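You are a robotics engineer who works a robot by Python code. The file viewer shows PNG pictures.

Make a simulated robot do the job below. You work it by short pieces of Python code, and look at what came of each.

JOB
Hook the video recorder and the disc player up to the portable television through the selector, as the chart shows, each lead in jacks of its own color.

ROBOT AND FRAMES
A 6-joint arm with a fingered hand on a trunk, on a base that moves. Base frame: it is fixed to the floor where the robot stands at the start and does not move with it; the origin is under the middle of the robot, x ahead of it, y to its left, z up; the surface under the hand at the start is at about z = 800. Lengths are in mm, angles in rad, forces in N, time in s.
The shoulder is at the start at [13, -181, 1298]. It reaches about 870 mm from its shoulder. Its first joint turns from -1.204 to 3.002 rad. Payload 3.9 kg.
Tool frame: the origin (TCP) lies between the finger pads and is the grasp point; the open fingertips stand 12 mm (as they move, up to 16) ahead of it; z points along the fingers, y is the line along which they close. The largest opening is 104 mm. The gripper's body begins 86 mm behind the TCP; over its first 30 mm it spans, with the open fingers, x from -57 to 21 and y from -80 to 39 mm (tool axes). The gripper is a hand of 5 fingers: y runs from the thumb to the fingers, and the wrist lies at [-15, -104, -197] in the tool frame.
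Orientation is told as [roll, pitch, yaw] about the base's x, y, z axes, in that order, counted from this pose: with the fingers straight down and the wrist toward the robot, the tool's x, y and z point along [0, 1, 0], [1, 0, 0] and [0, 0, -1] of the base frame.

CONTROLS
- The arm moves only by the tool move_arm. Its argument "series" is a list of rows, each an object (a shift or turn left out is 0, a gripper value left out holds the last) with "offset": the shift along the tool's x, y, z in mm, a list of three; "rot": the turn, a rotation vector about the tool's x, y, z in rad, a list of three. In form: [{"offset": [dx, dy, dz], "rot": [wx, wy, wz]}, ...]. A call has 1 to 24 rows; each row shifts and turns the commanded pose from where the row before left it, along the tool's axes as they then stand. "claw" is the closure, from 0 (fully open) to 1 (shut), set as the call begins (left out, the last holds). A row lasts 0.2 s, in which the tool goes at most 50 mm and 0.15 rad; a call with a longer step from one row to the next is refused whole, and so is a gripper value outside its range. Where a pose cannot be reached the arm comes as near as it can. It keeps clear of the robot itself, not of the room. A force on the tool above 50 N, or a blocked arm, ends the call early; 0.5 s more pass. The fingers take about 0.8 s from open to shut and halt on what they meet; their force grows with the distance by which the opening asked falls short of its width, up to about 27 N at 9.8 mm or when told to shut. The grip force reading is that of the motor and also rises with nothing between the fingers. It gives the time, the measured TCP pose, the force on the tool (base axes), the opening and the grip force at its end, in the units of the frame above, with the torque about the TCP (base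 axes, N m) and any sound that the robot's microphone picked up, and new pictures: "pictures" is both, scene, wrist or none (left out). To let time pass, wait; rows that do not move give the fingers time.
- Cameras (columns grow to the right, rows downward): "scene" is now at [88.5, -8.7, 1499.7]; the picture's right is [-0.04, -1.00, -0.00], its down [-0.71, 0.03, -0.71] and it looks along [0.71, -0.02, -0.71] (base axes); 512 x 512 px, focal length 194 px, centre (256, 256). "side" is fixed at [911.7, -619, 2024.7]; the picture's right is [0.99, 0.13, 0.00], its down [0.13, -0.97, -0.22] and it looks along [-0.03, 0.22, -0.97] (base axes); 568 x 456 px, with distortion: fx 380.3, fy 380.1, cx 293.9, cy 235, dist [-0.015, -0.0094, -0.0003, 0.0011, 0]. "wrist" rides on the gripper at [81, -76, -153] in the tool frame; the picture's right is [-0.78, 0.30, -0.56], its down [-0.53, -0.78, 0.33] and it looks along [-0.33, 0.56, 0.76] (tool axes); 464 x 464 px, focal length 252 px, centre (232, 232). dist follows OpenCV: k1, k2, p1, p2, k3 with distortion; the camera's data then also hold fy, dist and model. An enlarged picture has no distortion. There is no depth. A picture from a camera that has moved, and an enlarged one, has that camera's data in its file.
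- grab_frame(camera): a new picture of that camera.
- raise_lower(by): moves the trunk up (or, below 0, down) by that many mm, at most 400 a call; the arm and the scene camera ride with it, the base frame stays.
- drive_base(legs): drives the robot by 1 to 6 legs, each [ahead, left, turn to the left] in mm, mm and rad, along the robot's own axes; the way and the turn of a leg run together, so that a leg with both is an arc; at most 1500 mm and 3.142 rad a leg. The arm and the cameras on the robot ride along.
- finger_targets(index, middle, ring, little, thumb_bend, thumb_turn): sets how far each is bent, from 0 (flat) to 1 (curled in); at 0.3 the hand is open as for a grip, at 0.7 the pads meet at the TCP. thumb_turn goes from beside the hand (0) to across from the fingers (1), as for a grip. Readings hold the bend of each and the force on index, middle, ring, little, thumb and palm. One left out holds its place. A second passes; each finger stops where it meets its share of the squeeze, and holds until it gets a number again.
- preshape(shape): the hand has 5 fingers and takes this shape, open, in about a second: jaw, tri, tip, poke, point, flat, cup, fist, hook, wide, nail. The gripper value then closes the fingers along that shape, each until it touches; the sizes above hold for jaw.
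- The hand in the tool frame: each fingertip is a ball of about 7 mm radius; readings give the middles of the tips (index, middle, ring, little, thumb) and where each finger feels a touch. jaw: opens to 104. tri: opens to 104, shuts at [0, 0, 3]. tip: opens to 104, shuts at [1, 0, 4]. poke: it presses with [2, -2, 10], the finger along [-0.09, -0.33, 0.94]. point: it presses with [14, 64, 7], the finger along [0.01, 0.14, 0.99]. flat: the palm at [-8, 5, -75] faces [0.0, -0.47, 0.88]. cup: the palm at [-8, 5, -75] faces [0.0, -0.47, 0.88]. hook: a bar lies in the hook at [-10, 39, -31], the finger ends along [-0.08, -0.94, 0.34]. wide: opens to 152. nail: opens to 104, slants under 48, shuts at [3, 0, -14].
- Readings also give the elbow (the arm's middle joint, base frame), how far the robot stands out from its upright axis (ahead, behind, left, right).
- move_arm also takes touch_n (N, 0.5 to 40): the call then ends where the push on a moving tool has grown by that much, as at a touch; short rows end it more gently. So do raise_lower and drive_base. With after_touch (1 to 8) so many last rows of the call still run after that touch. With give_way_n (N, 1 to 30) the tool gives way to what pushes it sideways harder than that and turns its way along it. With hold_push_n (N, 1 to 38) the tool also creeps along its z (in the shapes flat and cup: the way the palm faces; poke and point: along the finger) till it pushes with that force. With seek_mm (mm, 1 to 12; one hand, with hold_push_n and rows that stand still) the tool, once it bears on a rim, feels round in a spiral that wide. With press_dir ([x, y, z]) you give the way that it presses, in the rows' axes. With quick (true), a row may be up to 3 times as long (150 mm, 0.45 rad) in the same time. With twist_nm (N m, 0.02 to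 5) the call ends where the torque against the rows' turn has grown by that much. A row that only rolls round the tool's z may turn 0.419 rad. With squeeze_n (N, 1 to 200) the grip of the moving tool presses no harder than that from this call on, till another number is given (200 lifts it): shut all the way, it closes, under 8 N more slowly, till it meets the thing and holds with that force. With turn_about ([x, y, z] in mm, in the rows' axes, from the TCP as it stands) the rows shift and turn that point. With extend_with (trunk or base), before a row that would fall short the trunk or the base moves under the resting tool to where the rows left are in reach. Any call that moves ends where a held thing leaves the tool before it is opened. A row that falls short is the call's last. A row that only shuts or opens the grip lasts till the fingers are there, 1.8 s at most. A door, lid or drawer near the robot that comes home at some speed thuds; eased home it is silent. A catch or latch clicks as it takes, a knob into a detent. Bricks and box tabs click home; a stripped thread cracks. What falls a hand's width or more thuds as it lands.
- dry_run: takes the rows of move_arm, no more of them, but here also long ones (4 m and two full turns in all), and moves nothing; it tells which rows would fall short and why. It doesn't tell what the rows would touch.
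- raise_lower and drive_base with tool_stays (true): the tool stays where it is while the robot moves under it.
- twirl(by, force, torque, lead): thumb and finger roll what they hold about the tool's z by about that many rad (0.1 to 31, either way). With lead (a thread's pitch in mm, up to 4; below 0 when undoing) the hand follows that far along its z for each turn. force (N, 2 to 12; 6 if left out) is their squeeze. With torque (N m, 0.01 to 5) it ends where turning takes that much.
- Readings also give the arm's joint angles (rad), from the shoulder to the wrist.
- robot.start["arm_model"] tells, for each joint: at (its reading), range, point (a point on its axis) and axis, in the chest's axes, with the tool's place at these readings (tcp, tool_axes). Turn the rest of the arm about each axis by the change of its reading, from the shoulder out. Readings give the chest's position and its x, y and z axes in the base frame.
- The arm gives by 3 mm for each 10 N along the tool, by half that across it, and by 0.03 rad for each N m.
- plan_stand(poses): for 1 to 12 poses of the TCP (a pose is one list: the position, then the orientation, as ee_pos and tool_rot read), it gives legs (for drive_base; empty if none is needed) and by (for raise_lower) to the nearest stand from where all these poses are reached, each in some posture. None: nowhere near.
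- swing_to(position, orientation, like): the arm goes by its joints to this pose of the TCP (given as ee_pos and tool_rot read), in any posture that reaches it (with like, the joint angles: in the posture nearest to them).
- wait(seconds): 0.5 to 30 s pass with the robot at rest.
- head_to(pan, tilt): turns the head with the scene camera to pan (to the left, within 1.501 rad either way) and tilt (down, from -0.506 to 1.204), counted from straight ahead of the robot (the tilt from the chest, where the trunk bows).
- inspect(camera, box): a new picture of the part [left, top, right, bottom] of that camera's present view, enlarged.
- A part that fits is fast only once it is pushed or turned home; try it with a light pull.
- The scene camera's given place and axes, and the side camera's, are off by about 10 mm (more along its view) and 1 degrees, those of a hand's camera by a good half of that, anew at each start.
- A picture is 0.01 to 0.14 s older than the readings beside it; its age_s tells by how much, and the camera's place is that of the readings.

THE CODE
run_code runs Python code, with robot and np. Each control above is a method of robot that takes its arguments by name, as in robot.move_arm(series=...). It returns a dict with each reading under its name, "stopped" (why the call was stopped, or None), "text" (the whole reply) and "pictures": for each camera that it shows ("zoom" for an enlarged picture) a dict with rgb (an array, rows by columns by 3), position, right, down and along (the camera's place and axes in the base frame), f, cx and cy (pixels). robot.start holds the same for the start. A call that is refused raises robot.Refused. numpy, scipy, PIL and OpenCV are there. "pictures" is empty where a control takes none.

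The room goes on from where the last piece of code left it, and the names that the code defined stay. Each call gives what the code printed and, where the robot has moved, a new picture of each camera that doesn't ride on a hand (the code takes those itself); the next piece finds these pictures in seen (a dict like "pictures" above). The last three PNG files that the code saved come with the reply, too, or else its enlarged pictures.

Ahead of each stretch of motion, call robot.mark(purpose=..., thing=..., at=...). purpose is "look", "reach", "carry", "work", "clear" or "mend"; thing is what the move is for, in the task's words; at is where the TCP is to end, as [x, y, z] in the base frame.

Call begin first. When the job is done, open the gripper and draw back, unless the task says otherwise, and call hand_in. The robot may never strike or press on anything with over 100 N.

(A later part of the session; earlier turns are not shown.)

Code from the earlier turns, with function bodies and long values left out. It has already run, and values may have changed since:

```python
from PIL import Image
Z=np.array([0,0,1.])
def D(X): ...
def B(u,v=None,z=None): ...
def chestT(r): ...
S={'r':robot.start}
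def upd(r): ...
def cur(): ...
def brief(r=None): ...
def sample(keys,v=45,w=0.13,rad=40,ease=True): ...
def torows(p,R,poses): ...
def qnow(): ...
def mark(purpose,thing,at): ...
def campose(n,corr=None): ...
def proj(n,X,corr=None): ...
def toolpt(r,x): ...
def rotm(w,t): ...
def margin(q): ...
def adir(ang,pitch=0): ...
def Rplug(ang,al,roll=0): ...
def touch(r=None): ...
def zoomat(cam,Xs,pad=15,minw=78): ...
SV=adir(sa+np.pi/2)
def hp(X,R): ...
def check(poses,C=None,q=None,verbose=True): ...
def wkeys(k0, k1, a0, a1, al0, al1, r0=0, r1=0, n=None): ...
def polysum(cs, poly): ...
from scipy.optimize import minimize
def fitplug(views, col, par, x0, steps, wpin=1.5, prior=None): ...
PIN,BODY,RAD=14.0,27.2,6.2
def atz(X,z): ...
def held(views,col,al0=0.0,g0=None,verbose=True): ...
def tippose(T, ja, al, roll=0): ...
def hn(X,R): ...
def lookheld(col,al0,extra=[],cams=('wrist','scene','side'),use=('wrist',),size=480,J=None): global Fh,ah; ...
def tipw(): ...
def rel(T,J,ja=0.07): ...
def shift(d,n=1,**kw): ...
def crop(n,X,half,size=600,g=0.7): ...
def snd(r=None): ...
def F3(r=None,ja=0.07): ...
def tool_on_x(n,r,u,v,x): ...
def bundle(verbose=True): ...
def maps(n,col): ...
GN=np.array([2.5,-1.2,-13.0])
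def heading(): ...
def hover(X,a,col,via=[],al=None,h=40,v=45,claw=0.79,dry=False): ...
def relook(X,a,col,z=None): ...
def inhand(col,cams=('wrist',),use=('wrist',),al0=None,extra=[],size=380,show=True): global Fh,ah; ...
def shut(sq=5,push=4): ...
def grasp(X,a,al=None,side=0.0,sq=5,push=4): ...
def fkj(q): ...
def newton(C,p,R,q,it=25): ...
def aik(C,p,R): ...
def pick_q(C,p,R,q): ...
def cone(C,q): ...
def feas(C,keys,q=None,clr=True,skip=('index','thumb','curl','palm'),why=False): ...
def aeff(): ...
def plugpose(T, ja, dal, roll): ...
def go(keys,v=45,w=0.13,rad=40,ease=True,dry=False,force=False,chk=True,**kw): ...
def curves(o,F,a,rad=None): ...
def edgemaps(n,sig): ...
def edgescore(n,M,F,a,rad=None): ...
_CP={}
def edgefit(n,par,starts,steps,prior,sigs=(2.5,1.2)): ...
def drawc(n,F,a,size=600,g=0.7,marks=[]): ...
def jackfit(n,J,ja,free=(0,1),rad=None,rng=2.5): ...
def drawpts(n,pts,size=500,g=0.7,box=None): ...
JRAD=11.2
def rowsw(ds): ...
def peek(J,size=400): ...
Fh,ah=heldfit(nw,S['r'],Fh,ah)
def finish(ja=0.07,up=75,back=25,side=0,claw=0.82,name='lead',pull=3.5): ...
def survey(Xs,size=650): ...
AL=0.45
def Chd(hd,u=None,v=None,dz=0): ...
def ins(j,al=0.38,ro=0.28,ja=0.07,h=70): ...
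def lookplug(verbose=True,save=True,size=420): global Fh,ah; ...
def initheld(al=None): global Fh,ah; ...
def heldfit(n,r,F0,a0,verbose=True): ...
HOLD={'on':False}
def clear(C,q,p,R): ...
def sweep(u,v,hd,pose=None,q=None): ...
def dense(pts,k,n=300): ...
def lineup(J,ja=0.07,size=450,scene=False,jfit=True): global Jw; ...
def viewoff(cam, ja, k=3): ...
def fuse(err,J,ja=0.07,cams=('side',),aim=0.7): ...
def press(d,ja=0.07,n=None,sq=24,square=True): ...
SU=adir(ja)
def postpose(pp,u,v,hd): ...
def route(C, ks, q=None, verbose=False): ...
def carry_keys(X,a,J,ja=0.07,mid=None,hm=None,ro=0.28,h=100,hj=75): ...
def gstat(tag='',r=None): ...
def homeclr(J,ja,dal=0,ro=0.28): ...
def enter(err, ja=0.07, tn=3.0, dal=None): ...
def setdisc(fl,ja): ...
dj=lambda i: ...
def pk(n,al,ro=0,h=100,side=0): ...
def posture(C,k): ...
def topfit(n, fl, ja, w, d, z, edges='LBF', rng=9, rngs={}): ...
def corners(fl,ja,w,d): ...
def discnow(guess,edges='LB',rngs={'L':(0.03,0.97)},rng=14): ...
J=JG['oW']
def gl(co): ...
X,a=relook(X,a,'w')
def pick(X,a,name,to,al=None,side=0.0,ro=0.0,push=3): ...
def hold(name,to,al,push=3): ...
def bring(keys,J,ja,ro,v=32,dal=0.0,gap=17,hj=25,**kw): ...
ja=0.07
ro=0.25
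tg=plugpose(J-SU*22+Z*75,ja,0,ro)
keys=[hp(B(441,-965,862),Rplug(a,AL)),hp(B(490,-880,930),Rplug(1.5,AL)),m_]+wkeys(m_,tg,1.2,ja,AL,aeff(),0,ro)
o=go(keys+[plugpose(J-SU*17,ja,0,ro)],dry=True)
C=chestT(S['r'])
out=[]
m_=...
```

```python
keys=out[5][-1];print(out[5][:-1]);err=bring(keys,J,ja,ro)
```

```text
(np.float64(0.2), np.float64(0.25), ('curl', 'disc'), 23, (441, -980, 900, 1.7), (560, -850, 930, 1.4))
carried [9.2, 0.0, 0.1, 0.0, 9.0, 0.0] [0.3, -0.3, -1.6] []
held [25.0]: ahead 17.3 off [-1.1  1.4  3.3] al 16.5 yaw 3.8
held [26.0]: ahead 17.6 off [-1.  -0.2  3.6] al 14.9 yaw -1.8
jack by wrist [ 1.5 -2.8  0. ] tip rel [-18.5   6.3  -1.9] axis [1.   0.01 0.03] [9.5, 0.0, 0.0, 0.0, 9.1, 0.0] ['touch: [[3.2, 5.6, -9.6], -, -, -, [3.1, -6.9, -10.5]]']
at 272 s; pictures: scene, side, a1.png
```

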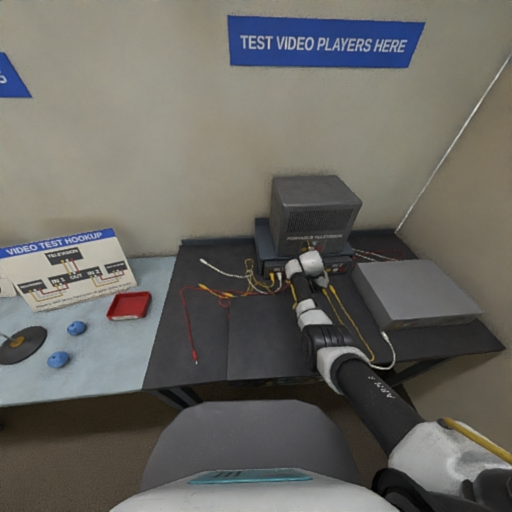

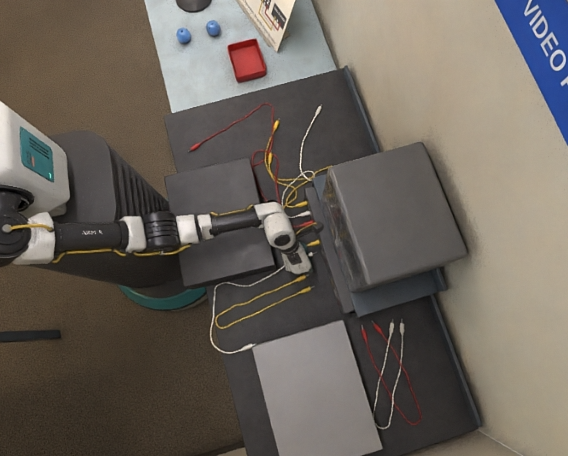

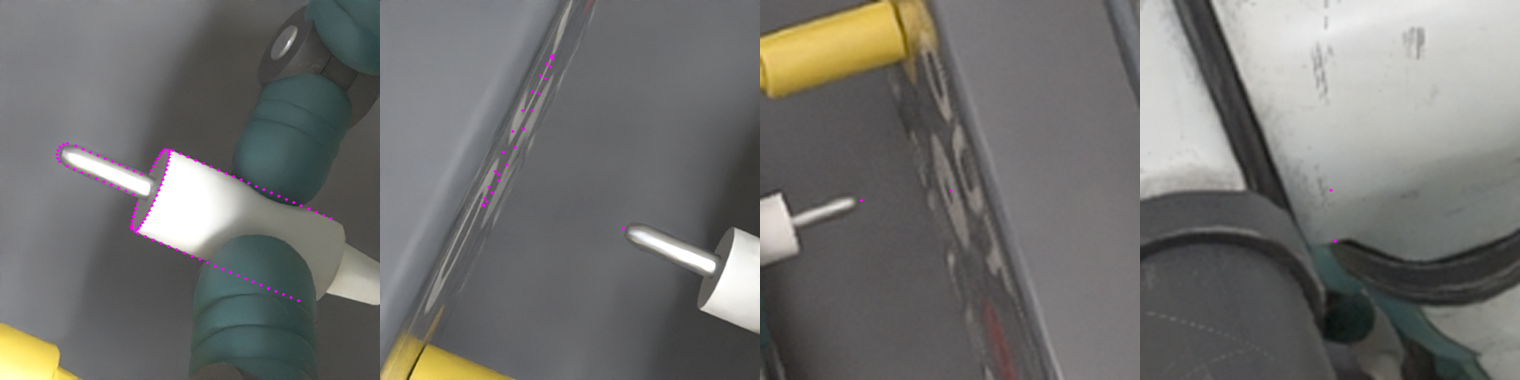

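```python
Jw=J+SU*0.8;err=rel(tipw(),Jw,ja);print(err.round(1))
nj=zoomat('wrist',[J,tipw()],pad=15);t_=np.linspace(0,2*np.pi,24)[:,None];rg=J+JRAD*(np.cos(t_)*adir(ja+np.pi/2)+np.sin(t_)*Z)
im1=drawpts(nj,proj(nj,rg),500)
err2=fuse(err,J)
nd=zoomat('side',[B(380,-720,806),B(520,-1000,806),B(760,-720,806)],pad=8)
Image.fromarray(np.hstack([im1,drawpts(nd,[],500)])).save('a1.png')
print([homeclr(J,ja,d_,0.25)[:2] for d_ in (0,0.06,0.1,0.14)])
```

```text
[-17.8   3.5  -1.9]
side normal [-0.99 -0.15] shifts [-0.1 -0.2 -0.2] along -0.8 score 23.3
fused [-17.8   3.5  -2.2]
Traceback (most recent call last):
  File "code147", line 3, in homeclr
    on=HOLD['on'];HOLD['on']=False;k=plugpose(J+adir(ja)*14,ja,dal,ro);C=chestT(S['r']);q=pick_q(C,*k,qnow());c=clear(C,q,*k);HOLD['on']=on
                                                                                                                ~~~~~^^^^^^^^
  File "code98", line 5, in clear
    o=_clear0(C,q,p,R)
  File "code75", line 33, in clear
    x,Rx,pts,axs,fe=fkj(q);sh,el,wr,fe=[C[:3,:3]@v+C[:3,3] for v in (pts[1],pts[2],pts[4],fe)];t=np.linspace(0,1,6)[:,None];a5=C[:3,:3]@axs[4]
                    ~~~^^^
  File "code75", line 8, in fkj
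    R=R@rotm(AX[i],q[i]-q0[i]);t=p_-R@JP[i]
                   ~^^^
TypeError: 'NoneType' object is not subscriptable
at 272 s; pictures: a1.png
```

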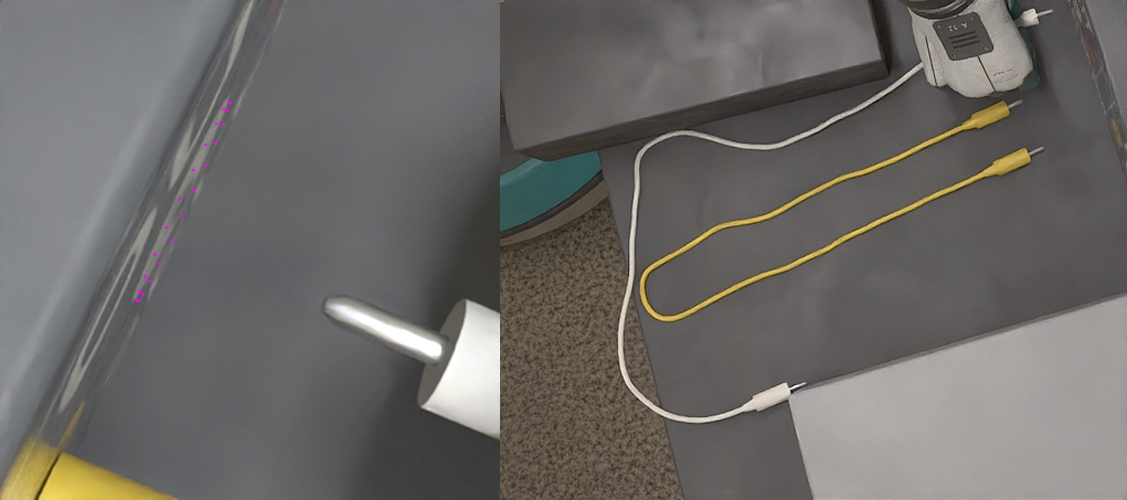

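```python
def homeclr(J,ja,dal=0,ro=0.28):
    on=HOLD['on'];HOLD['on']=False;k=plugpose(J+adir(ja)*18,ja,dal,ro);C=chestT(S['r']);q=pick_q(C,*k,qnow())
    o=None if q is None else (round(margin(q),2),[(k_[0]+'-'+k_[1],int(d)) for k_,d in sorted(clear(C,q,*k).items(),key=lambda x:x[1])[:3]]);HOLD['on']=on;return o
HOLD['on']=True
for d_ in (0,0.06,0.1,0.14,0.2): print(d_,homeclr(J,ja,d_,0.25),homeclr(J,ja,d_,0.18))
brief()
```

```text
0 None None
0.06 (np.float64(-0.07), [('cam-tv', -4), ('thumb-sel', 5), ('index-sel', 7)]) (np.float64(-0.13), [('cam-tv', -4), ('thumb-sel', 5), ('index-sel', 7)])
0.1 (np.float64(0.03), [('cam-tv', 2), ('thumb-sel', 6), ('index-sel', 7)]) (np.float64(-0.0), [('cam-tv', 2), ('thumb-sel', 6), ('index-sel', 7)])
0.14 (np.float64(0.1), [('thumb-sel', 7), ('index-sel', 7), ('cam-tv', 8)]) (np.float64(0.07), [('thumb-sel', 7), ('index-sel', 7), ('cam-tv', 8)])
0.2 (np.float64(0.18), [('thumb-sel', 7), ('index-sel', 8), ('cam-tv', 17)]) (np.float64(0.14), [('thumb-sel', 7), ('index-sel', 8), ('cam-tv', 18)])
t 271.6 stop None D [ 733.6 -709.2  828.5] rpy [0.286, 0.256, -1.156] F [0.3 0.2 0. ] M [-0.03, 0.0, 0.01] gap 5.5 ff [9.5, 0.0, 0.0, 0.0, 9.1, 0.0] q [0.698, -0.044, 0.0, 0.731, -0.456, -1.194, 1.772]
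at 272 s; pictures: none, as the robot has not moved
```

```python
mark('work','white lead',cur()[0]+SU*31)
dep=enter(err2,dal=0.12);nw,nd=peek(J);lookplug(save=False);print('tip rel',rel(tipw(),J).round(1),rel(cur()[1]@ah,0).round(2));gstat()
```

```text
enter: stopped True moved [22.4 -3.8  3.7] depth 4.6 F [-0.4  1.1  0.5] [13.7, 0.1, 0.0, 0.1, 13.3, 0.0] []
held [25.4]: ahead 15.9 off [-1.  -2.3  3.2] al 17.2 yaw -0.8
tip rel [3.6 1.4 1.1] [ 1.   -0.    0.08]
 t 273.8 gap 5.0 ff 13.7 13.3 mot 15.8 tips [  3.9   8.7 -13.2] [  2.8 -12.4 -15. ] ['touch: [[2.6, 4.6, -10.0], -, -, -, [2.0, -6.5, -10.5]]'] 0.75 0.5
at 274 s; pictures: scene, side, a1.png
```

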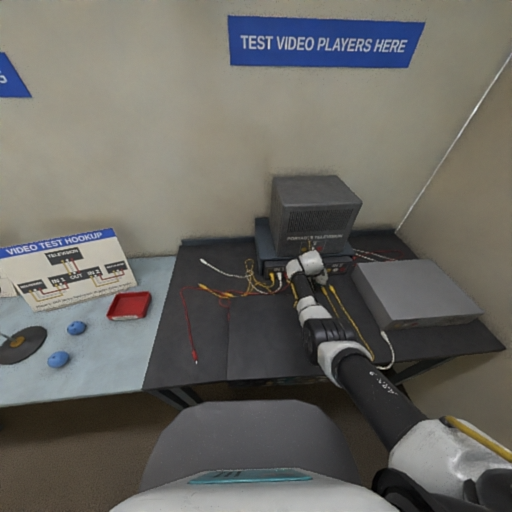

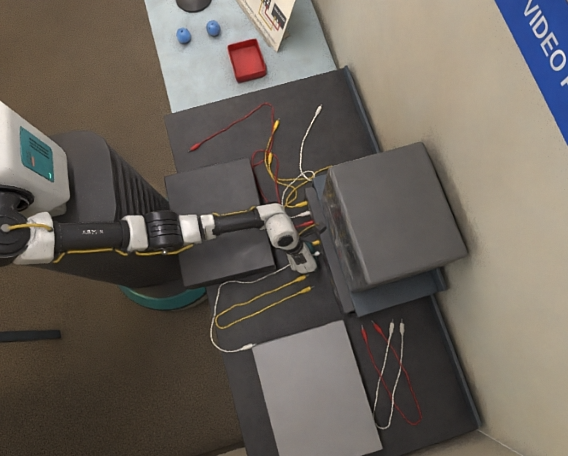

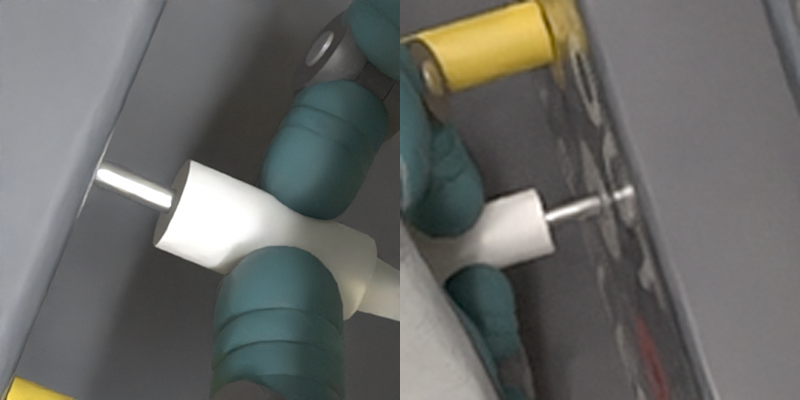

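```python
ims=[]
for i in range(2):
    nd=zoomat('side',[J+SV*(i*6-3)],pad=3,minw=72);c=proj(nd,J)
    ims.append(drawpts(nd,proj(nd,rg[::2]),560,box=(c,50)))
Image.fromarray(np.hstack(ims)).save('a1.png')
```

```text
at 274 s; pictures: a1.png
```

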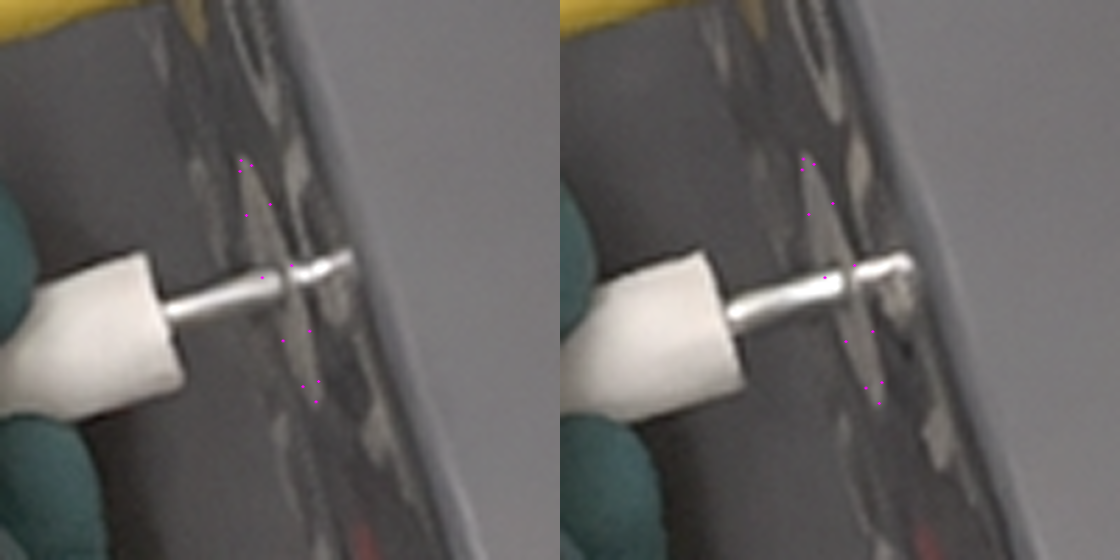

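```python
def square(ja):
    p0,R=cur();ax=rel(R@ah,0,ja);lev=(Fh-GN)@ah+PIN-3;c=(adir(ja+np.pi/2)*ax[1]+Z*ax[2])*lev
    upd(robot.move_arm(series=rowsw([c+adir(ja)*0.3])));print('square',rel(c,0,ja).round(1),F3(ja=ja))
square(ja);p0=cur()[0];ims=[]
for i in range(6):
    r=upd(robot.move_arm(series=rowsw([SU*1.5]*2),give_way_n=1.0,squeeze_n=27,claw=1.0))
    nd=zoomat('side',[J],pad=3,minw=72);ims.append(drawpts(nd,[],260,box=(proj(nd,J-SU*6),60)))
    print(i,'moved',rel(cur()[0],p0,ja).round(1),'F',F3(ja=ja),r['finger forces'][0],snd(),r['t'])
    if snd() or -F3(ja=ja)[0]>14: break
Image.fromarray(np.hstack(ims)).save('a1.png')
```

```text
square [-0.  -0.1  2.1] [-1.   0.2 -1.3]
0 moved [ 2.1 -0.3 -0.4] F [-2.2  0.8  0.1] 14.7 [] 275.3
1 moved [ 4.1  0.6 -1. ] F [-3.1  0.2  1. ] 23.1 [] 276.3
2 moved [ 4.3  0.3 -1.1] F [-8.   1.1  1.6] 23.3 [] 276.9
3 moved [ 6.5  0.9 -1.1] F [-10.8  -0.5   2.9] 23.9 [] 277.6
4 moved [ 9.6 -0.5 -0.6] F [-13.8  -0.5   2.4] 24.5 [] 278.4
5 moved [11.8 -1.5 -0.7] F [-16.4   0.7   3.7] 24.0 [] 279.2
at 279 s; pictures: scene, side, a1.png
```

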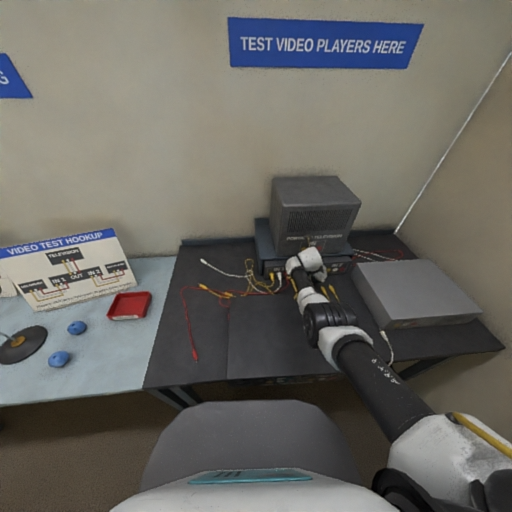

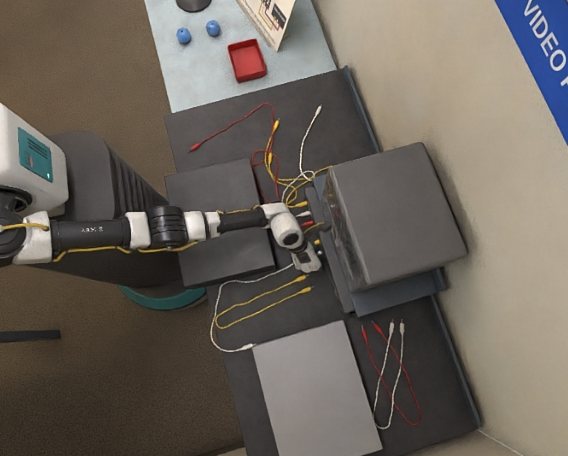

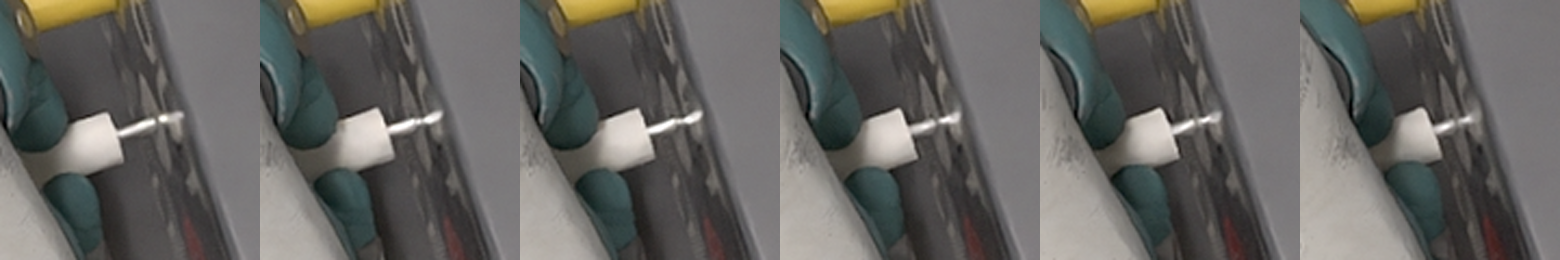

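```python
Fs,as_=Fh.copy(),ah.copy();nw=lookplug(size=500);print('tip rel',rel(tipw(),J).round(1),'axis',rel(cur()[1]@ah,0).round(2));gstat();brief();print('G rel',rel(toolpt(S['r'],GN),J).round(1),homeclr(J,ja,0,0.25))
C=chestT(S['r']);HOLD['on']=False;print([(k_[0]+'-'+k_[1],int(d)) for k_,d in sorted(clear(C,qnow(),*cur()).items(),key=lambda x:x[1])[:4]]);print(S['r']['text'])
```

```text
held [19.5]: ahead 10.3 off [-1.3 -3.9  2.8] al 24.7 yaw 0.1
tip rel [9.6 0.1 0.3] axis [ 1.    0.01 -0.06]
 t 279.2 gap 4.1 ff 24.0 26.5 mot 26.9 tips [  4.4   8.4 -14. ] [ -1.4 -11.5 -14.6] ['touch: [[0.8, 4.8, -10.4], -, -, -, [-2.2, -6.4, -9.6]]'] 0.75 0.5
t 279.2 stop None D [ 769.3 -713.2  831.7] rpy [0.372, 0.259, -1.15] F [-16.4  -0.4   3.7] M [0.04, -0.14, -0.07] gap 4.1 ff [24.0, 0.0, 0.1, 0.0, 26.5, 0.0] q [0.85, -0.033, 0.0, 0.428, -0.496, -0.991, 1.901]
G rel [-14.5  -4.7   3.6] (np.float64(0.01), [('thumb-sel', 0), ('index-sel', 0), ('cam-tv', 5)])
[('cam-tv', 4), ('thumb-sel', 7), ('index-sel', 8), ('palm-sel', 18)]
t: 279.2
ee_pos: [969.0, -402.0, 831.7]
tool_rot: [0.372, 0.259, -1.15]
force: [-15.2, -6.1, 3.7]
moment: [0.04, -0.14, -0.07]
finger_gap: 4.1
finger_force: 26.9
shape: nail
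bend: [0.75, 1.0, 1.0, 1.0, 0.5, 1.0]
finger forces: [24.0, 0.0, 0.1, 0.0, 26.5, 0.0]
fingertips: [[4.4, 8.4, -14.0], [-9.5, -1.7, -58.0], [-24.9, -4.4, -66.6], [-37.2, -6.0, -71.4], [-1.4, -11.5, -14.6]]
touch: [[0.8, 4.8, -10.4], -, -, -, [-2.2, -6.4, -9.6]]
joint angles: [0.85, -0.033, 0.0, 0.428, -0.496, -0.991, 1.901]
elbow: [581.0, -437.3, 1122.0]
joints allow a turn about the tool's z of: [0.0, -1.92]
trunk travel left (down, up): [-422.0, 36.0]
robot x, y, heading: [261.9, -372.3, 0.348]
stands out: [666.0, 308.0, 284.0, 330.0]
chest position: [232.6, -384.5, 1318.4]
chest axes: [[0.9408, 0.3389, -0.003], [-0.3389, 0.9408, 0.0019], [0.0035, -0.0008, 1.0]]
head pan, tilt: [-0.037, 0.775]
at 279 s; pictures: a1.png
```

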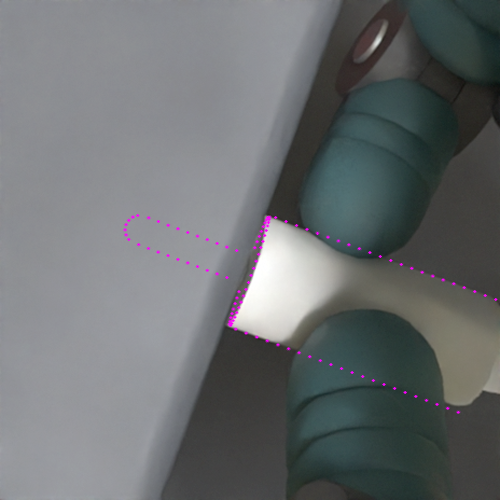

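```python
r=upd(robot.move_arm(series=rowsw([SV*0.5-Z*0.6]*2)));print('moved',rel(cur()[0],p0,ja).round(1),'F',F3(ja=ja),r['finger forces'],snd(),r['moment'],r['fingertips'][0],r['fingertips'][4])
peek(J);
```

```text
moved [12.3 -1.5 -0.8] F [-15.9  -0.8   4.7] [25.2, 0.0, 0.0, 0.1, 26.4, 0.0] [] [0.07, -0.13, -0.06] [4.4, 8.4, -14.0] [-1.4, -11.5, -14.6]
at 280 s; pictures: scene, side, a1.png
```

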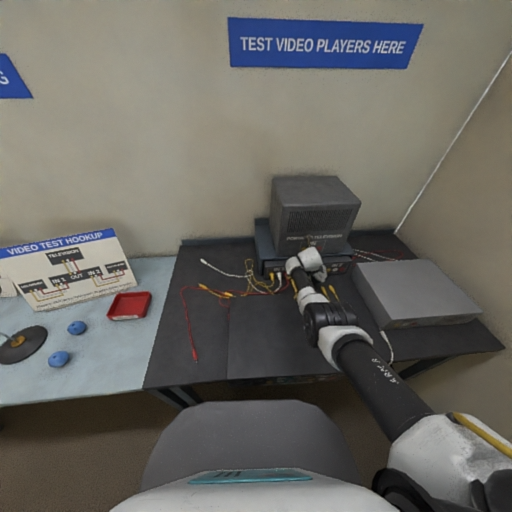

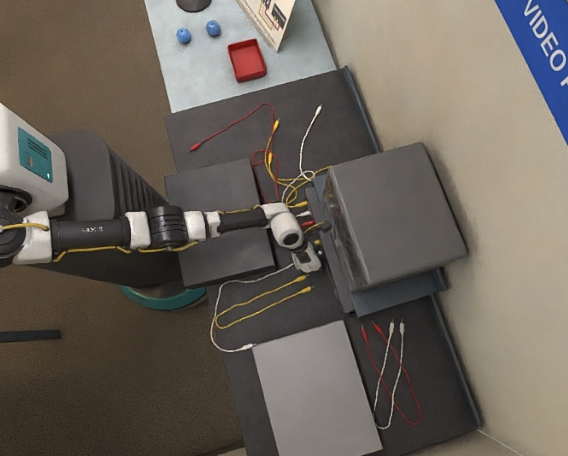

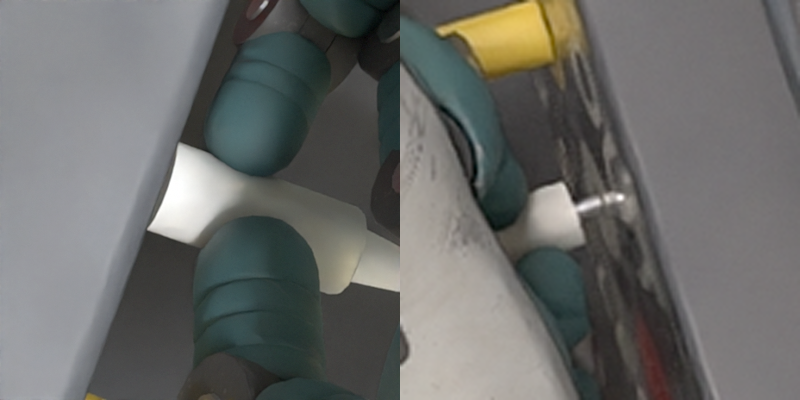

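```python
mark('mend','white lead',cur()[0]-SU*10)
r=upd(robot.move_arm(series=rowsw([-SU*3+Z*0.7]*2)));print('F',F3(ja=ja),r['finger forces'],rel(toolpt(r,GN),J).round(1))
r=upd(robot.move_arm(series=rowsw([0*SU]*2),claw=0.85));print('F',F3(ja=ja),r['finger forces'],r['finger_gap'],rel(toolpt(r,GN),J).round(1),r['fingertips'][0],r['fingertips'][4])
peek(J);
```

```text
F [ 0.3 -2.4  1.2] [20.7, 0.1, 0.1, 0.0, 19.1, 0.0] [-14.7  -2.5   5.7]
F [-0.4 -0.   0.5] [0.0, 0.0, 0.0, 0.0, 0.0, 0.1] 15.6 [-15.2  -0.3   4.7] [3.7, 14.5, -13.8] [1.8, -16.1, -14.8]
at 282 s; pictures: scene, side, a1.png
```

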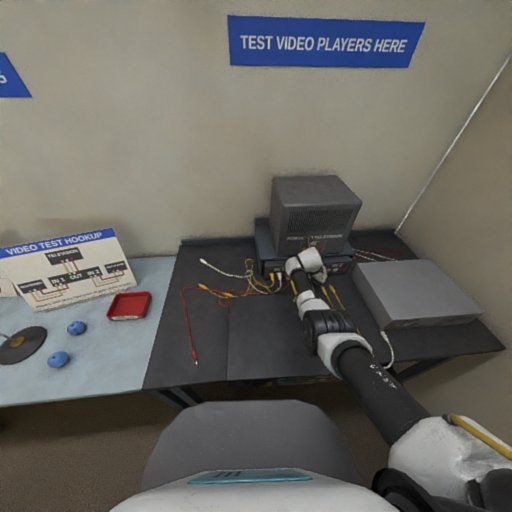

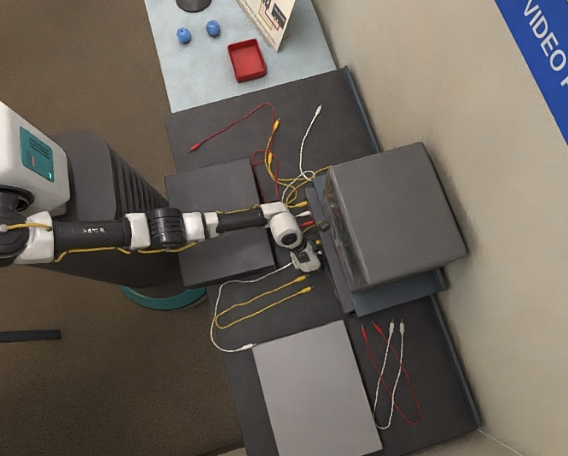

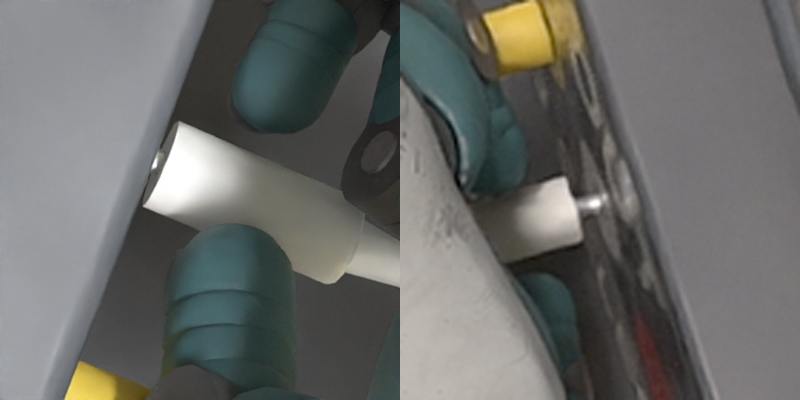

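```python
def socketfit(J,ja,dep,col,views):
    # plug resting in the jack: depth, yaw and pitch
    def par(x):
        a_=adir(ja+x[1]/30,x[2]/30);return J+adir(ja)*3-a_*(PIN+3-x[0]),a_
    x,s=fitplug(views,col,par,[dep,0,2],[1,1,1.5],wpin=0.3);return x,par(x)
nw=zoomat('wrist',[J-SU*20],pad=12);nd=zoomat('side',[J-SU*10],pad=3)
for n in (nw,nd): _CP[n]=campose(n)
Ms={n:edgemaps(n,1.4) for n in (nw,nd)}
def par(x):
    a_=adir(ja+x[1]/30,x[2]/30);return J+adir(ja)*3+Z*x[3]+SV*x[4]-a_*(PIN+3-x[0]),a_
best=min((minimize(lambda x:-edgescore(nw,Ms[nw],*par(x))-0.7*edgescore(nd,Ms[nd],*par(x))+2*(x[3]**2+x[4]**2),[8.5,0,pz,0,0],method='Nelder-Mead',options=dict(initial_simplex=np.vstack([[8.5,0,pz,0,0],np.array([8.5,0,pz,0,0])+np.eye(5)*0.7]))) for pz in (0,2,4,6)),key=lambda s:s.fun)
x=best.x;print('depth %.1f yaw %.1f pitch %.1f'%(x[0],np.degrees(x[1]/30),np.degrees(x[2]/30)),x[3:].round(1));Fp,ap_=par(x)
Image.fromarray(np.hstack([drawc(nw,Fp,ap_,450),drawc(nd,Fp,ap_,450)])).save('a1.png');print(rel(Fp-ap_*20,J).round(1))
```

```text
depth 9.4 yaw -0.7 pitch 11.2 [-0.3  0.6]
[-24.    1.   -5.7]
at 282 s; pictures: a1.png
```

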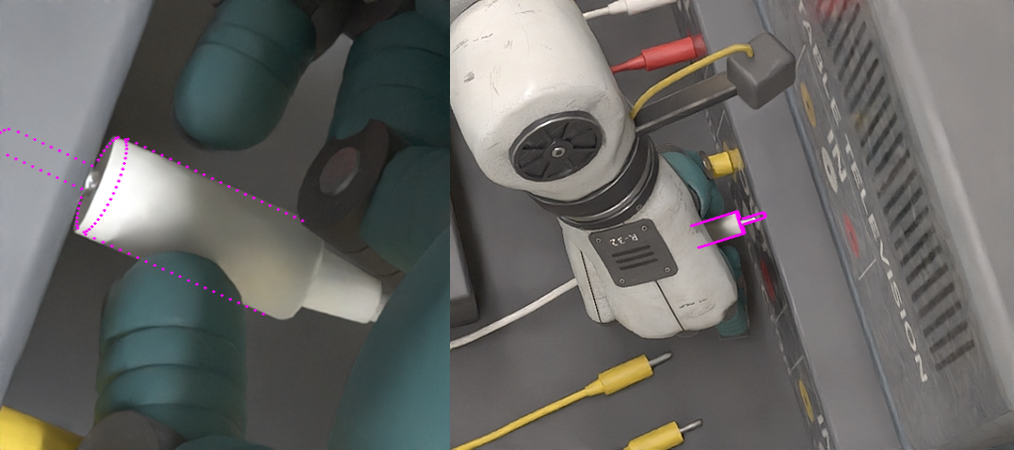

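```python
p,R=cur();tm=np.array([3.0,-1.5,-14.3]);tgt=Fp-ap_*19
d_=tgt-(p+R@tm);print(rel(d_,0).round(1))
r=upd(robot.move_arm(series=rowsw([d_*0.5-SU*1.5,d_*0.5+SU*1.5])));print(F3(ja=ja),r['finger forces'],rel(toolpt(r,tm),tgt).round(1))
r=upd(robot.move_arm(series=[{}],claw=1.0,squeeze_n=14));gstat('shut');print(F3(ja=ja))
mark('work','white lead',cur()[0]+SU*5+Z*5)
r=upd(robot.move_arm(series=rowsw([Z*2.8-SV*0.3]*2)));print('level',F3(ja=ja),rel(toolpt(r,tm),J).round(1));gstat()
def rock(F,ja,rad=0.9,n=8,pre=3):
    t=np.linspace(0,2*np.pi,n+1);pts=[0*Z]+[rad*(np.cos(x)*adir(ja+np.pi/2)+np.sin(x)*Z) for x in t[:-1]]+[0*Z];p0=cur()[0]
    r=upd(robot.move_arm(series=rowsw([0*Z]*pre+list(np.diff(pts,axis=0))),hold_push_n=F,press_dir=[float(x) for x in cur()[1].T@adir(ja)]))
    print('rock',F,'moved',rel(cur()[0],p0,ja).round(1),'F',F3(ja=ja),r['finger forces'],snd(),r['stopped'],r['t']);return r
r=rock(6,ja);peek(J);
```

```text
[ -7.8   1.3 -11.6]
[-2.  -0.8  8.7] [0.1, 0.0, 0.0, 0.0, 8.0, 0.0] [ 1.1 -2.1  4.3]
shut t 284.7 gap 5.8 ff 11.4 16.3 mot 14.3 tips [  6.1   7.9 -14. ] [  4.  -13.6 -16.3] ['touch: [[6.0, 3.9, -14.3], -, -, -, [4.1, -7.9, -15.5]]'] 0.75 0.5
[-0.9  0.4  5.2]
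level [0.9 1.3 0.2] [-21.3  -1.2  -1.5]
 t 285.7 gap 5.5 ff 11.3 13.1 mot 11.6 tips [  4.1   7.7 -14.3] [  4.  -13.6 -16.3] ['touch: [[4.2, 3.8, -13.3], -, -, -, [3.6, -7.9, -15.5]]'] 0.75 0.5
rock 6 moved [ 1.7 -0.2  0.4] F [-5.1  1.8  2. ] [12.5, 0.0, 0.0, 0.0, 17.2, 0.0] [] None 288.4
at 288 s; pictures: scene, side, a1.png
```

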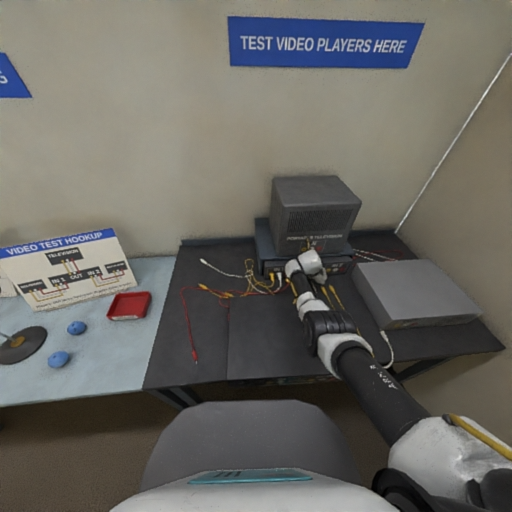

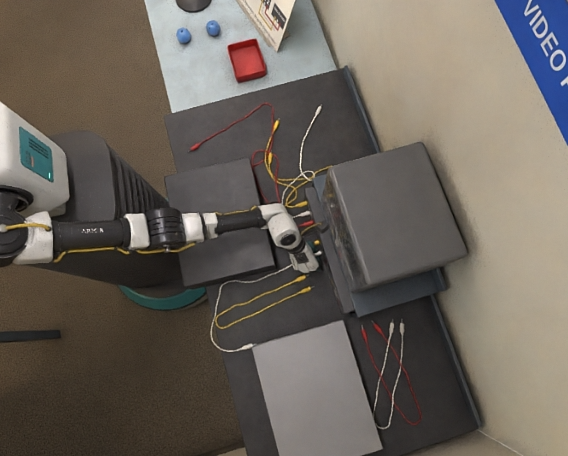

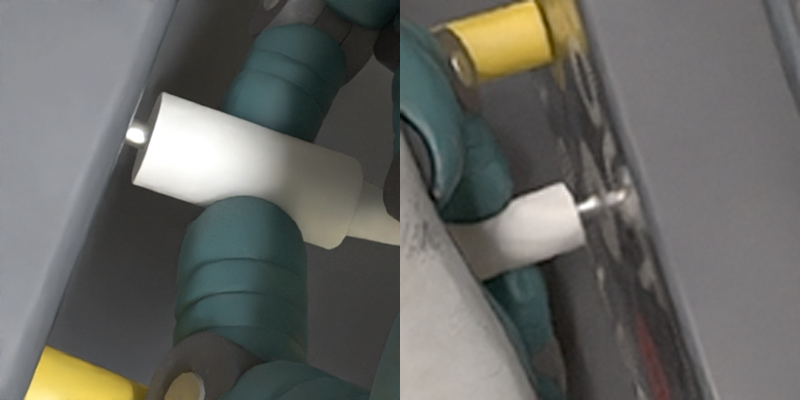

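```python
def sockfit(J,ja,dep=9,show=True,wside=0.7):
    nw=zoomat('wrist',[J-adir(ja)*18],pad=12);nd=zoomat('side',[J-adir(ja)*10],pad=3)
    for n in (nw,nd): _CP[n]=campose(n)
    Ms={n:edgemaps(n,1.4) for n in (nw,nd)};l_=adir(ja+np.pi/2)
    def par(x):
        a_=adir(ja+x[1]/30,x[2]/30);return J+adir(ja)*3+Z*x[3]+l_*x[4]-a_*(PIN+3-x[0]),a_
    best=min((minimize(lambda x:-edgescore(nw,Ms[nw],*par(x))-wside*edgescore(nd,Ms[nd],*par(x))+2*(x[3]**2+x[4]**2),[dep,0,pz,0,0],method='Nelder-Mead',options=dict(initial_simplex=np.vstack([[dep,0,pz,0,0],np.array([dep,0,pz,0,0])+np.eye(5)*0.7]))) for pz in (-3,0,3,6)),key=lambda s:s.fun)
    x=best.x;print('socket: depth %.1f yaw %.1f pitch %.1f'%(x[0],np.degrees(x[1]/30),np.degrees(x[2]/30)),x[3:].round(1));Fp,ap_=par(x)
    if show: Image.fromarray(np.hstack([drawc(nw,Fp,ap_,400),drawpts(nd,[],400,box=(proj(nd,J),70))])).save('a1.png')
    return x,Fp,ap_
x,Fp,ap_=sockfit(J,ja);print(rel(toolpt(S['r'],tm),J).round(1));gstat()
```

```text
socket: depth 9.4 yaw 2.9 pitch 0.3 [-0.1 -0.3]
[-19.6  -1.3  -1.1]
 t 288.4 gap 5.7 ff 12.5 17.2 mot 13.9 tips [  4.1   7.7 -14.3] [  3.6 -12.7 -15.5] ['touch: [[4.5, 4.4, -14.0], -, -, -, [3.6, -8.4, -16.3]]'] 0.75 0.5
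at 288 s; pictures: a1.png
```

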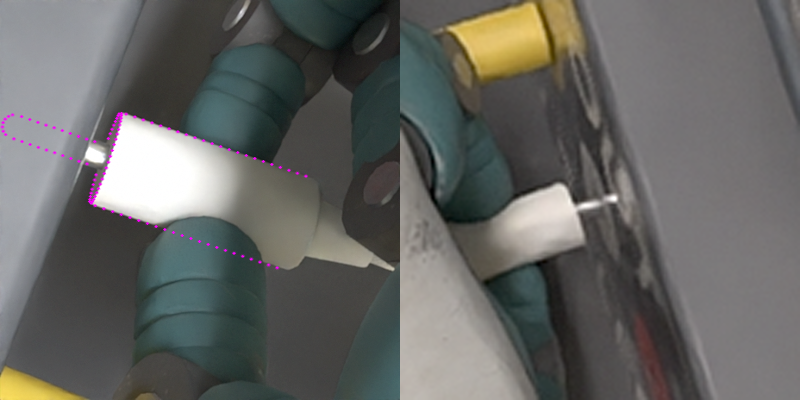

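```python
p,R=cur();c_=p+R@tm;poses=[]
for f_ in (0.5,1.0):
    Rn=rotm(SU,0.12*f_)@R;poses.append((c_+SV*0.8*f_-Rn@tm,Rn))
r=upd(robot.move_arm(series=torows(p,R,poses)));print(F3(ja=ja),r['finger forces'],rel(toolpt(r,tm),J).round(1))
for F_ in (9,12,15,18):
    r=rock(F_,ja,rad=0.7,n=5,pre=3)
    x,Fp,ap_=sockfit(J,ja,dep=x[0])
    if snd(): break
```

```text
[-4.8  1.4  1.1] [12.5, 0.0, 0.0, 0.0, 14.4, 0.1] [-19.6  -0.9  -2.6]
rock 9 moved [ 0.5 -0.1 -0.2] F [-8.7  2.6  2.1] [12.1, 0.0, 0.1, 0.0, 15.7, 0.1] [] None 291.4
socket: depth 10.3 yaw 2.8 pitch 1.5 [-0.4  0.4]
rock 12 moved [ 1.7 -0.6 -1.3] F [-12.1   2.7   1.2] [11.8, 0.1, 0.0, 0.0, 16.0, 0.1] [] None 293.5
socket: depth 9.7 yaw 0.9 pitch 10.8 [-0.2  0.3]
rock 15 moved [ 4.8  0.2 -1.2] F [-12.6   3.    0.8] [8.8, 0.0, 0.0, 0.0, 16.9, 0.0] [] None 295.6
socket: depth 10.4 yaw 0.5 pitch 10.0 [-0.  -0.1]
rock 18 moved [3.4 0.5 1. ] F [-14.3   2.9   3.1] [11.6, 1.5, 0.0, 0.0, 23.4, 0.1] [] None 297.4
socket: depth 10.9 yaw 1.2 pitch 10.1 [-0.1  0.1]
at 297 s; pictures: scene, side, a1.png
```

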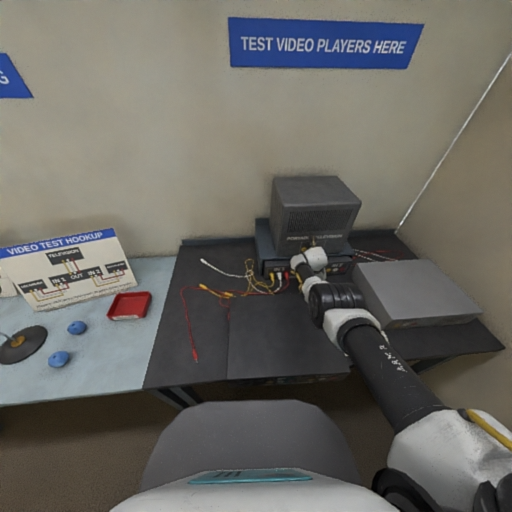

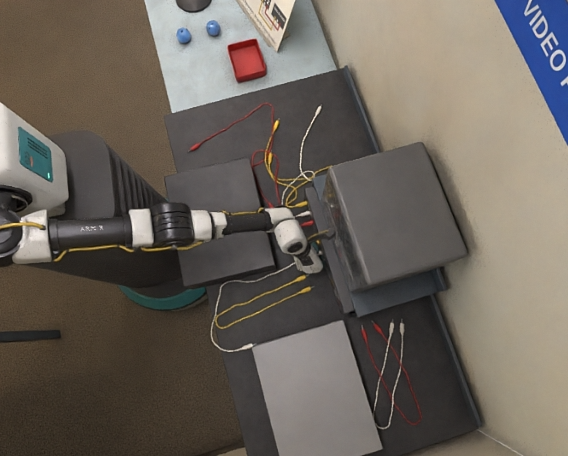

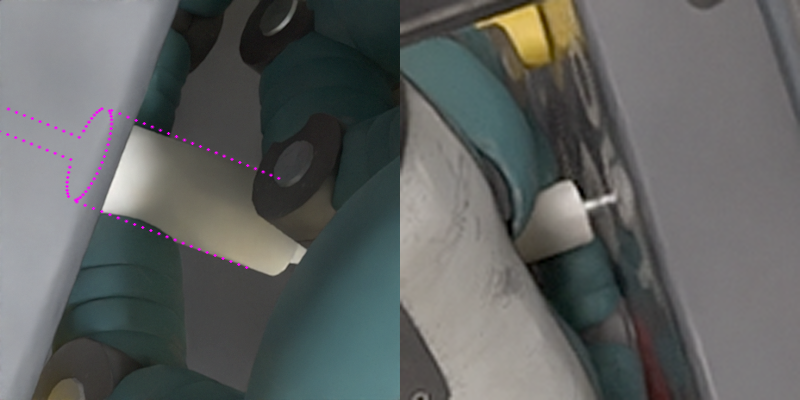

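```python
brief();p,R=cur();print(rel(toolpt(S['r'],tm),J).round(1))
mark('mend','white lead',cur()[0]-SU*25)
r=upd(robot.move_arm(series=rowsw([-SU*2.5,-SU*2.5+Z*1,Z*1]),claw=0.85));print(F3(ja=ja),r['finger forces'],rel(toolpt(r,tm),J).round(1),r['finger_gap'])
p,R=cur();R1=Rplug(ja,0.40,0.33);T_=J-SU*37.5-Z*3.0
r=go([(J-SU*28+Z*1.0-R1@tm,R1),(T_-R1@tm,R1)],v=7,rad=3,force=True);print(F3(ja=ja),r['finger forces'],rel(toolpt(r,tm),J).round(1))
x,Fp,ap_=sockfit(J,ja,dep=10);print(rel(Fp-ap_*33,J).round(1))
```

```text
t 297.4 stop None D [ 774.3 -707.4  822.7] rpy [0.369, 0.378, -1.146] F [-14.4   1.9   3.1] M [0.25, -0.03, -0.09] gap 3.7 ff [11.6, 1.5, 0.0, 0.0, 23.4, 0.1] q [0.984, -0.005, 0.0, 0.166, -0.36, -0.855, 1.876]
[-9.1 -0.9 -4.3]
[-3.4  1.9 -0.5] [3.4, 0.0, 0.0, 0.1, 0.0, 0.0] [-7.7 -2.2  0.2] 16.1
[0.4 0.4 0.5] [0.1, 0.0, 0.0, 0.0, 0.0, 0.1] [-37.    1.5  -3.1]
socket: depth 11.3 yaw 1.3 pitch 11.1 [0.1 0.4]
[-34.9  -0.5  -7.4]
at 300 s; pictures: scene, side, a1.png
```

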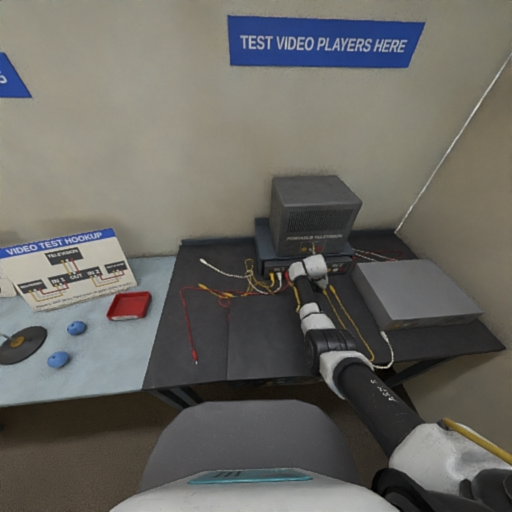

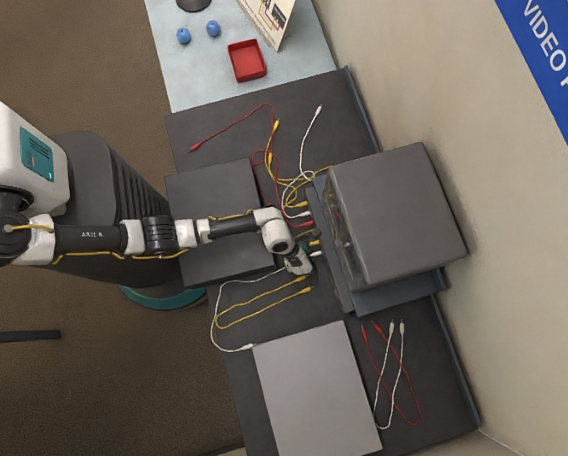

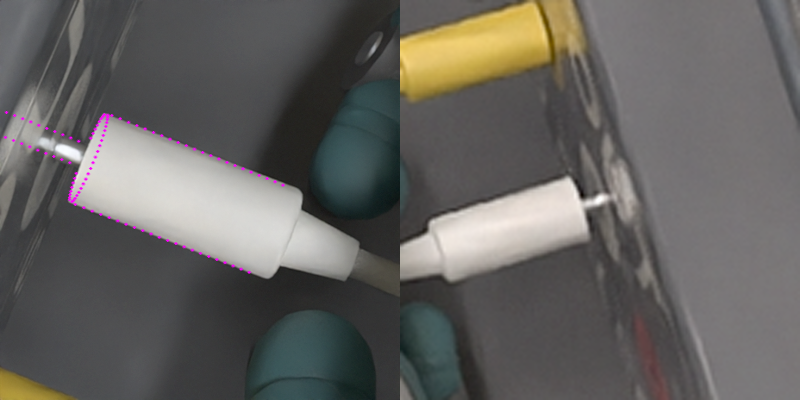

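```python
d_=(Fp-ap_*33.5)-toolpt(S['r'],tm);print(rel(d_,0).round(1))
r=upd(robot.move_arm(series=rowsw([d_/2]*2)));r=upd(robot.move_arm(series=[{}],claw=1.0,squeeze_n=14));gstat('shut');print(F3(ja=ja),rel(toolpt(r,tm),J).round(1))
mark('work','white lead',cur()[0]+SU*5+Z*7)
e_=rel(toolpt(r,tm),J);d_=-e_[1]*SV-e_[2]*Z
r=upd(robot.move_arm(series=rowsw([d_/3]*3)));print('level',F3(ja=ja),rel(toolpt(r,tm),J).round(1));gstat()
x,Fp,ap_=sockfit(J,ja,dep=10)
```

```text
[ 1.6 -2.1 -4.3]
shut t 305.8 gap 0.0 ff 0.0 0.0 mot 6.2 tips [  5.    0.5 -14.9] [  1.5  -9.5 -15.9] [] 0.78 1.0
[-0.4  0.5  0. ] [-36.1  -1.3  -8.2]
level [-2.5  0.8 -8.2] [-36.1   0.6  -3.5]
 t 306.9 gap 0.0 ff 0.1 0.1 mot 14.4 tips [  4.8   1.2 -14.5] [  1.9  -9.3 -14.7] [] 0.77 0.5
socket: depth 9.2 yaw 0.9 pitch -12.1 [ 0.1 -0.8]
at 307 s; pictures: scene, side, a1.png
```

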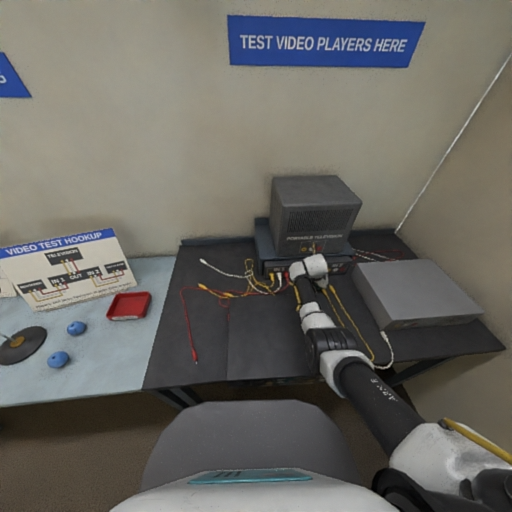

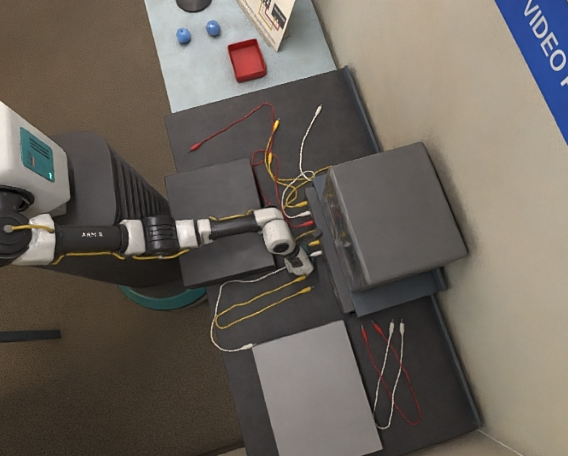

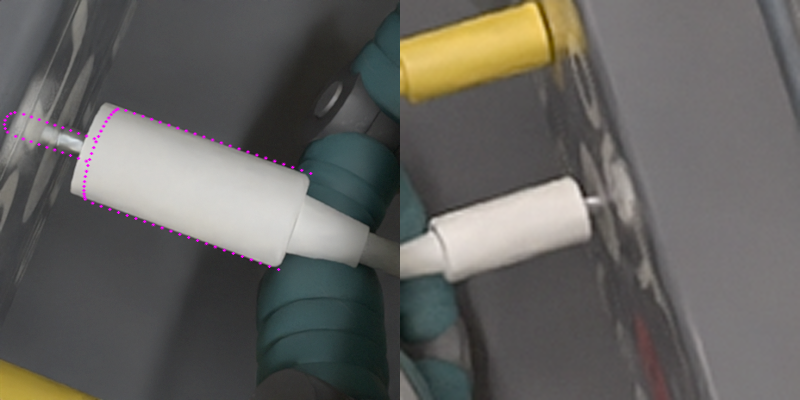

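```python
mark('mend','white lead',cur()[0]+Z*3)
r=upd(robot.move_arm(series=rowsw([-Z*2,0*Z]),claw=0.87));e_=rel(toolpt(r,tm),J);print(F3(ja=ja),e_.round(1),r['finger_gap'])
d_=(-37.5-e_[0])*SU+(0.3-e_[1])*SV+(0.0-e_[2])*Z
r=upd(robot.move_arm(series=rowsw([d_/2]*2)));print(F3(ja=ja),rel(toolpt(r,tm),J).round(1))
r=upd(robot.move_arm(series=[{}],claw=1.0,squeeze_n=14));gstat('shut');print(F3(ja=ja),rel(toolpt(r,tm),J).round(1));peek(J-SU*15);
```

```text
[ 0.3 -0.3 -0.3] [-33.9  -2.   -1.6] 15.5
[ 0.1 -0.  -1.4] [-38.7   1.7   1.3]
shut t 310.3 gap 2.0 ff 9.5 7.1 mot 13.9 tips [  4.7   5.1 -13.6] [  3.6 -10.2 -16. ] ['touch: [[5.4, 0.4, -15.3], -, -, -, [2.0, -3.7, -15.8]]'] 0.76 1.0
[-0.6 -0.7  0.2] [-38.7   1.5   0.9]
at 310 s; pictures: scene, side, a1.png
```

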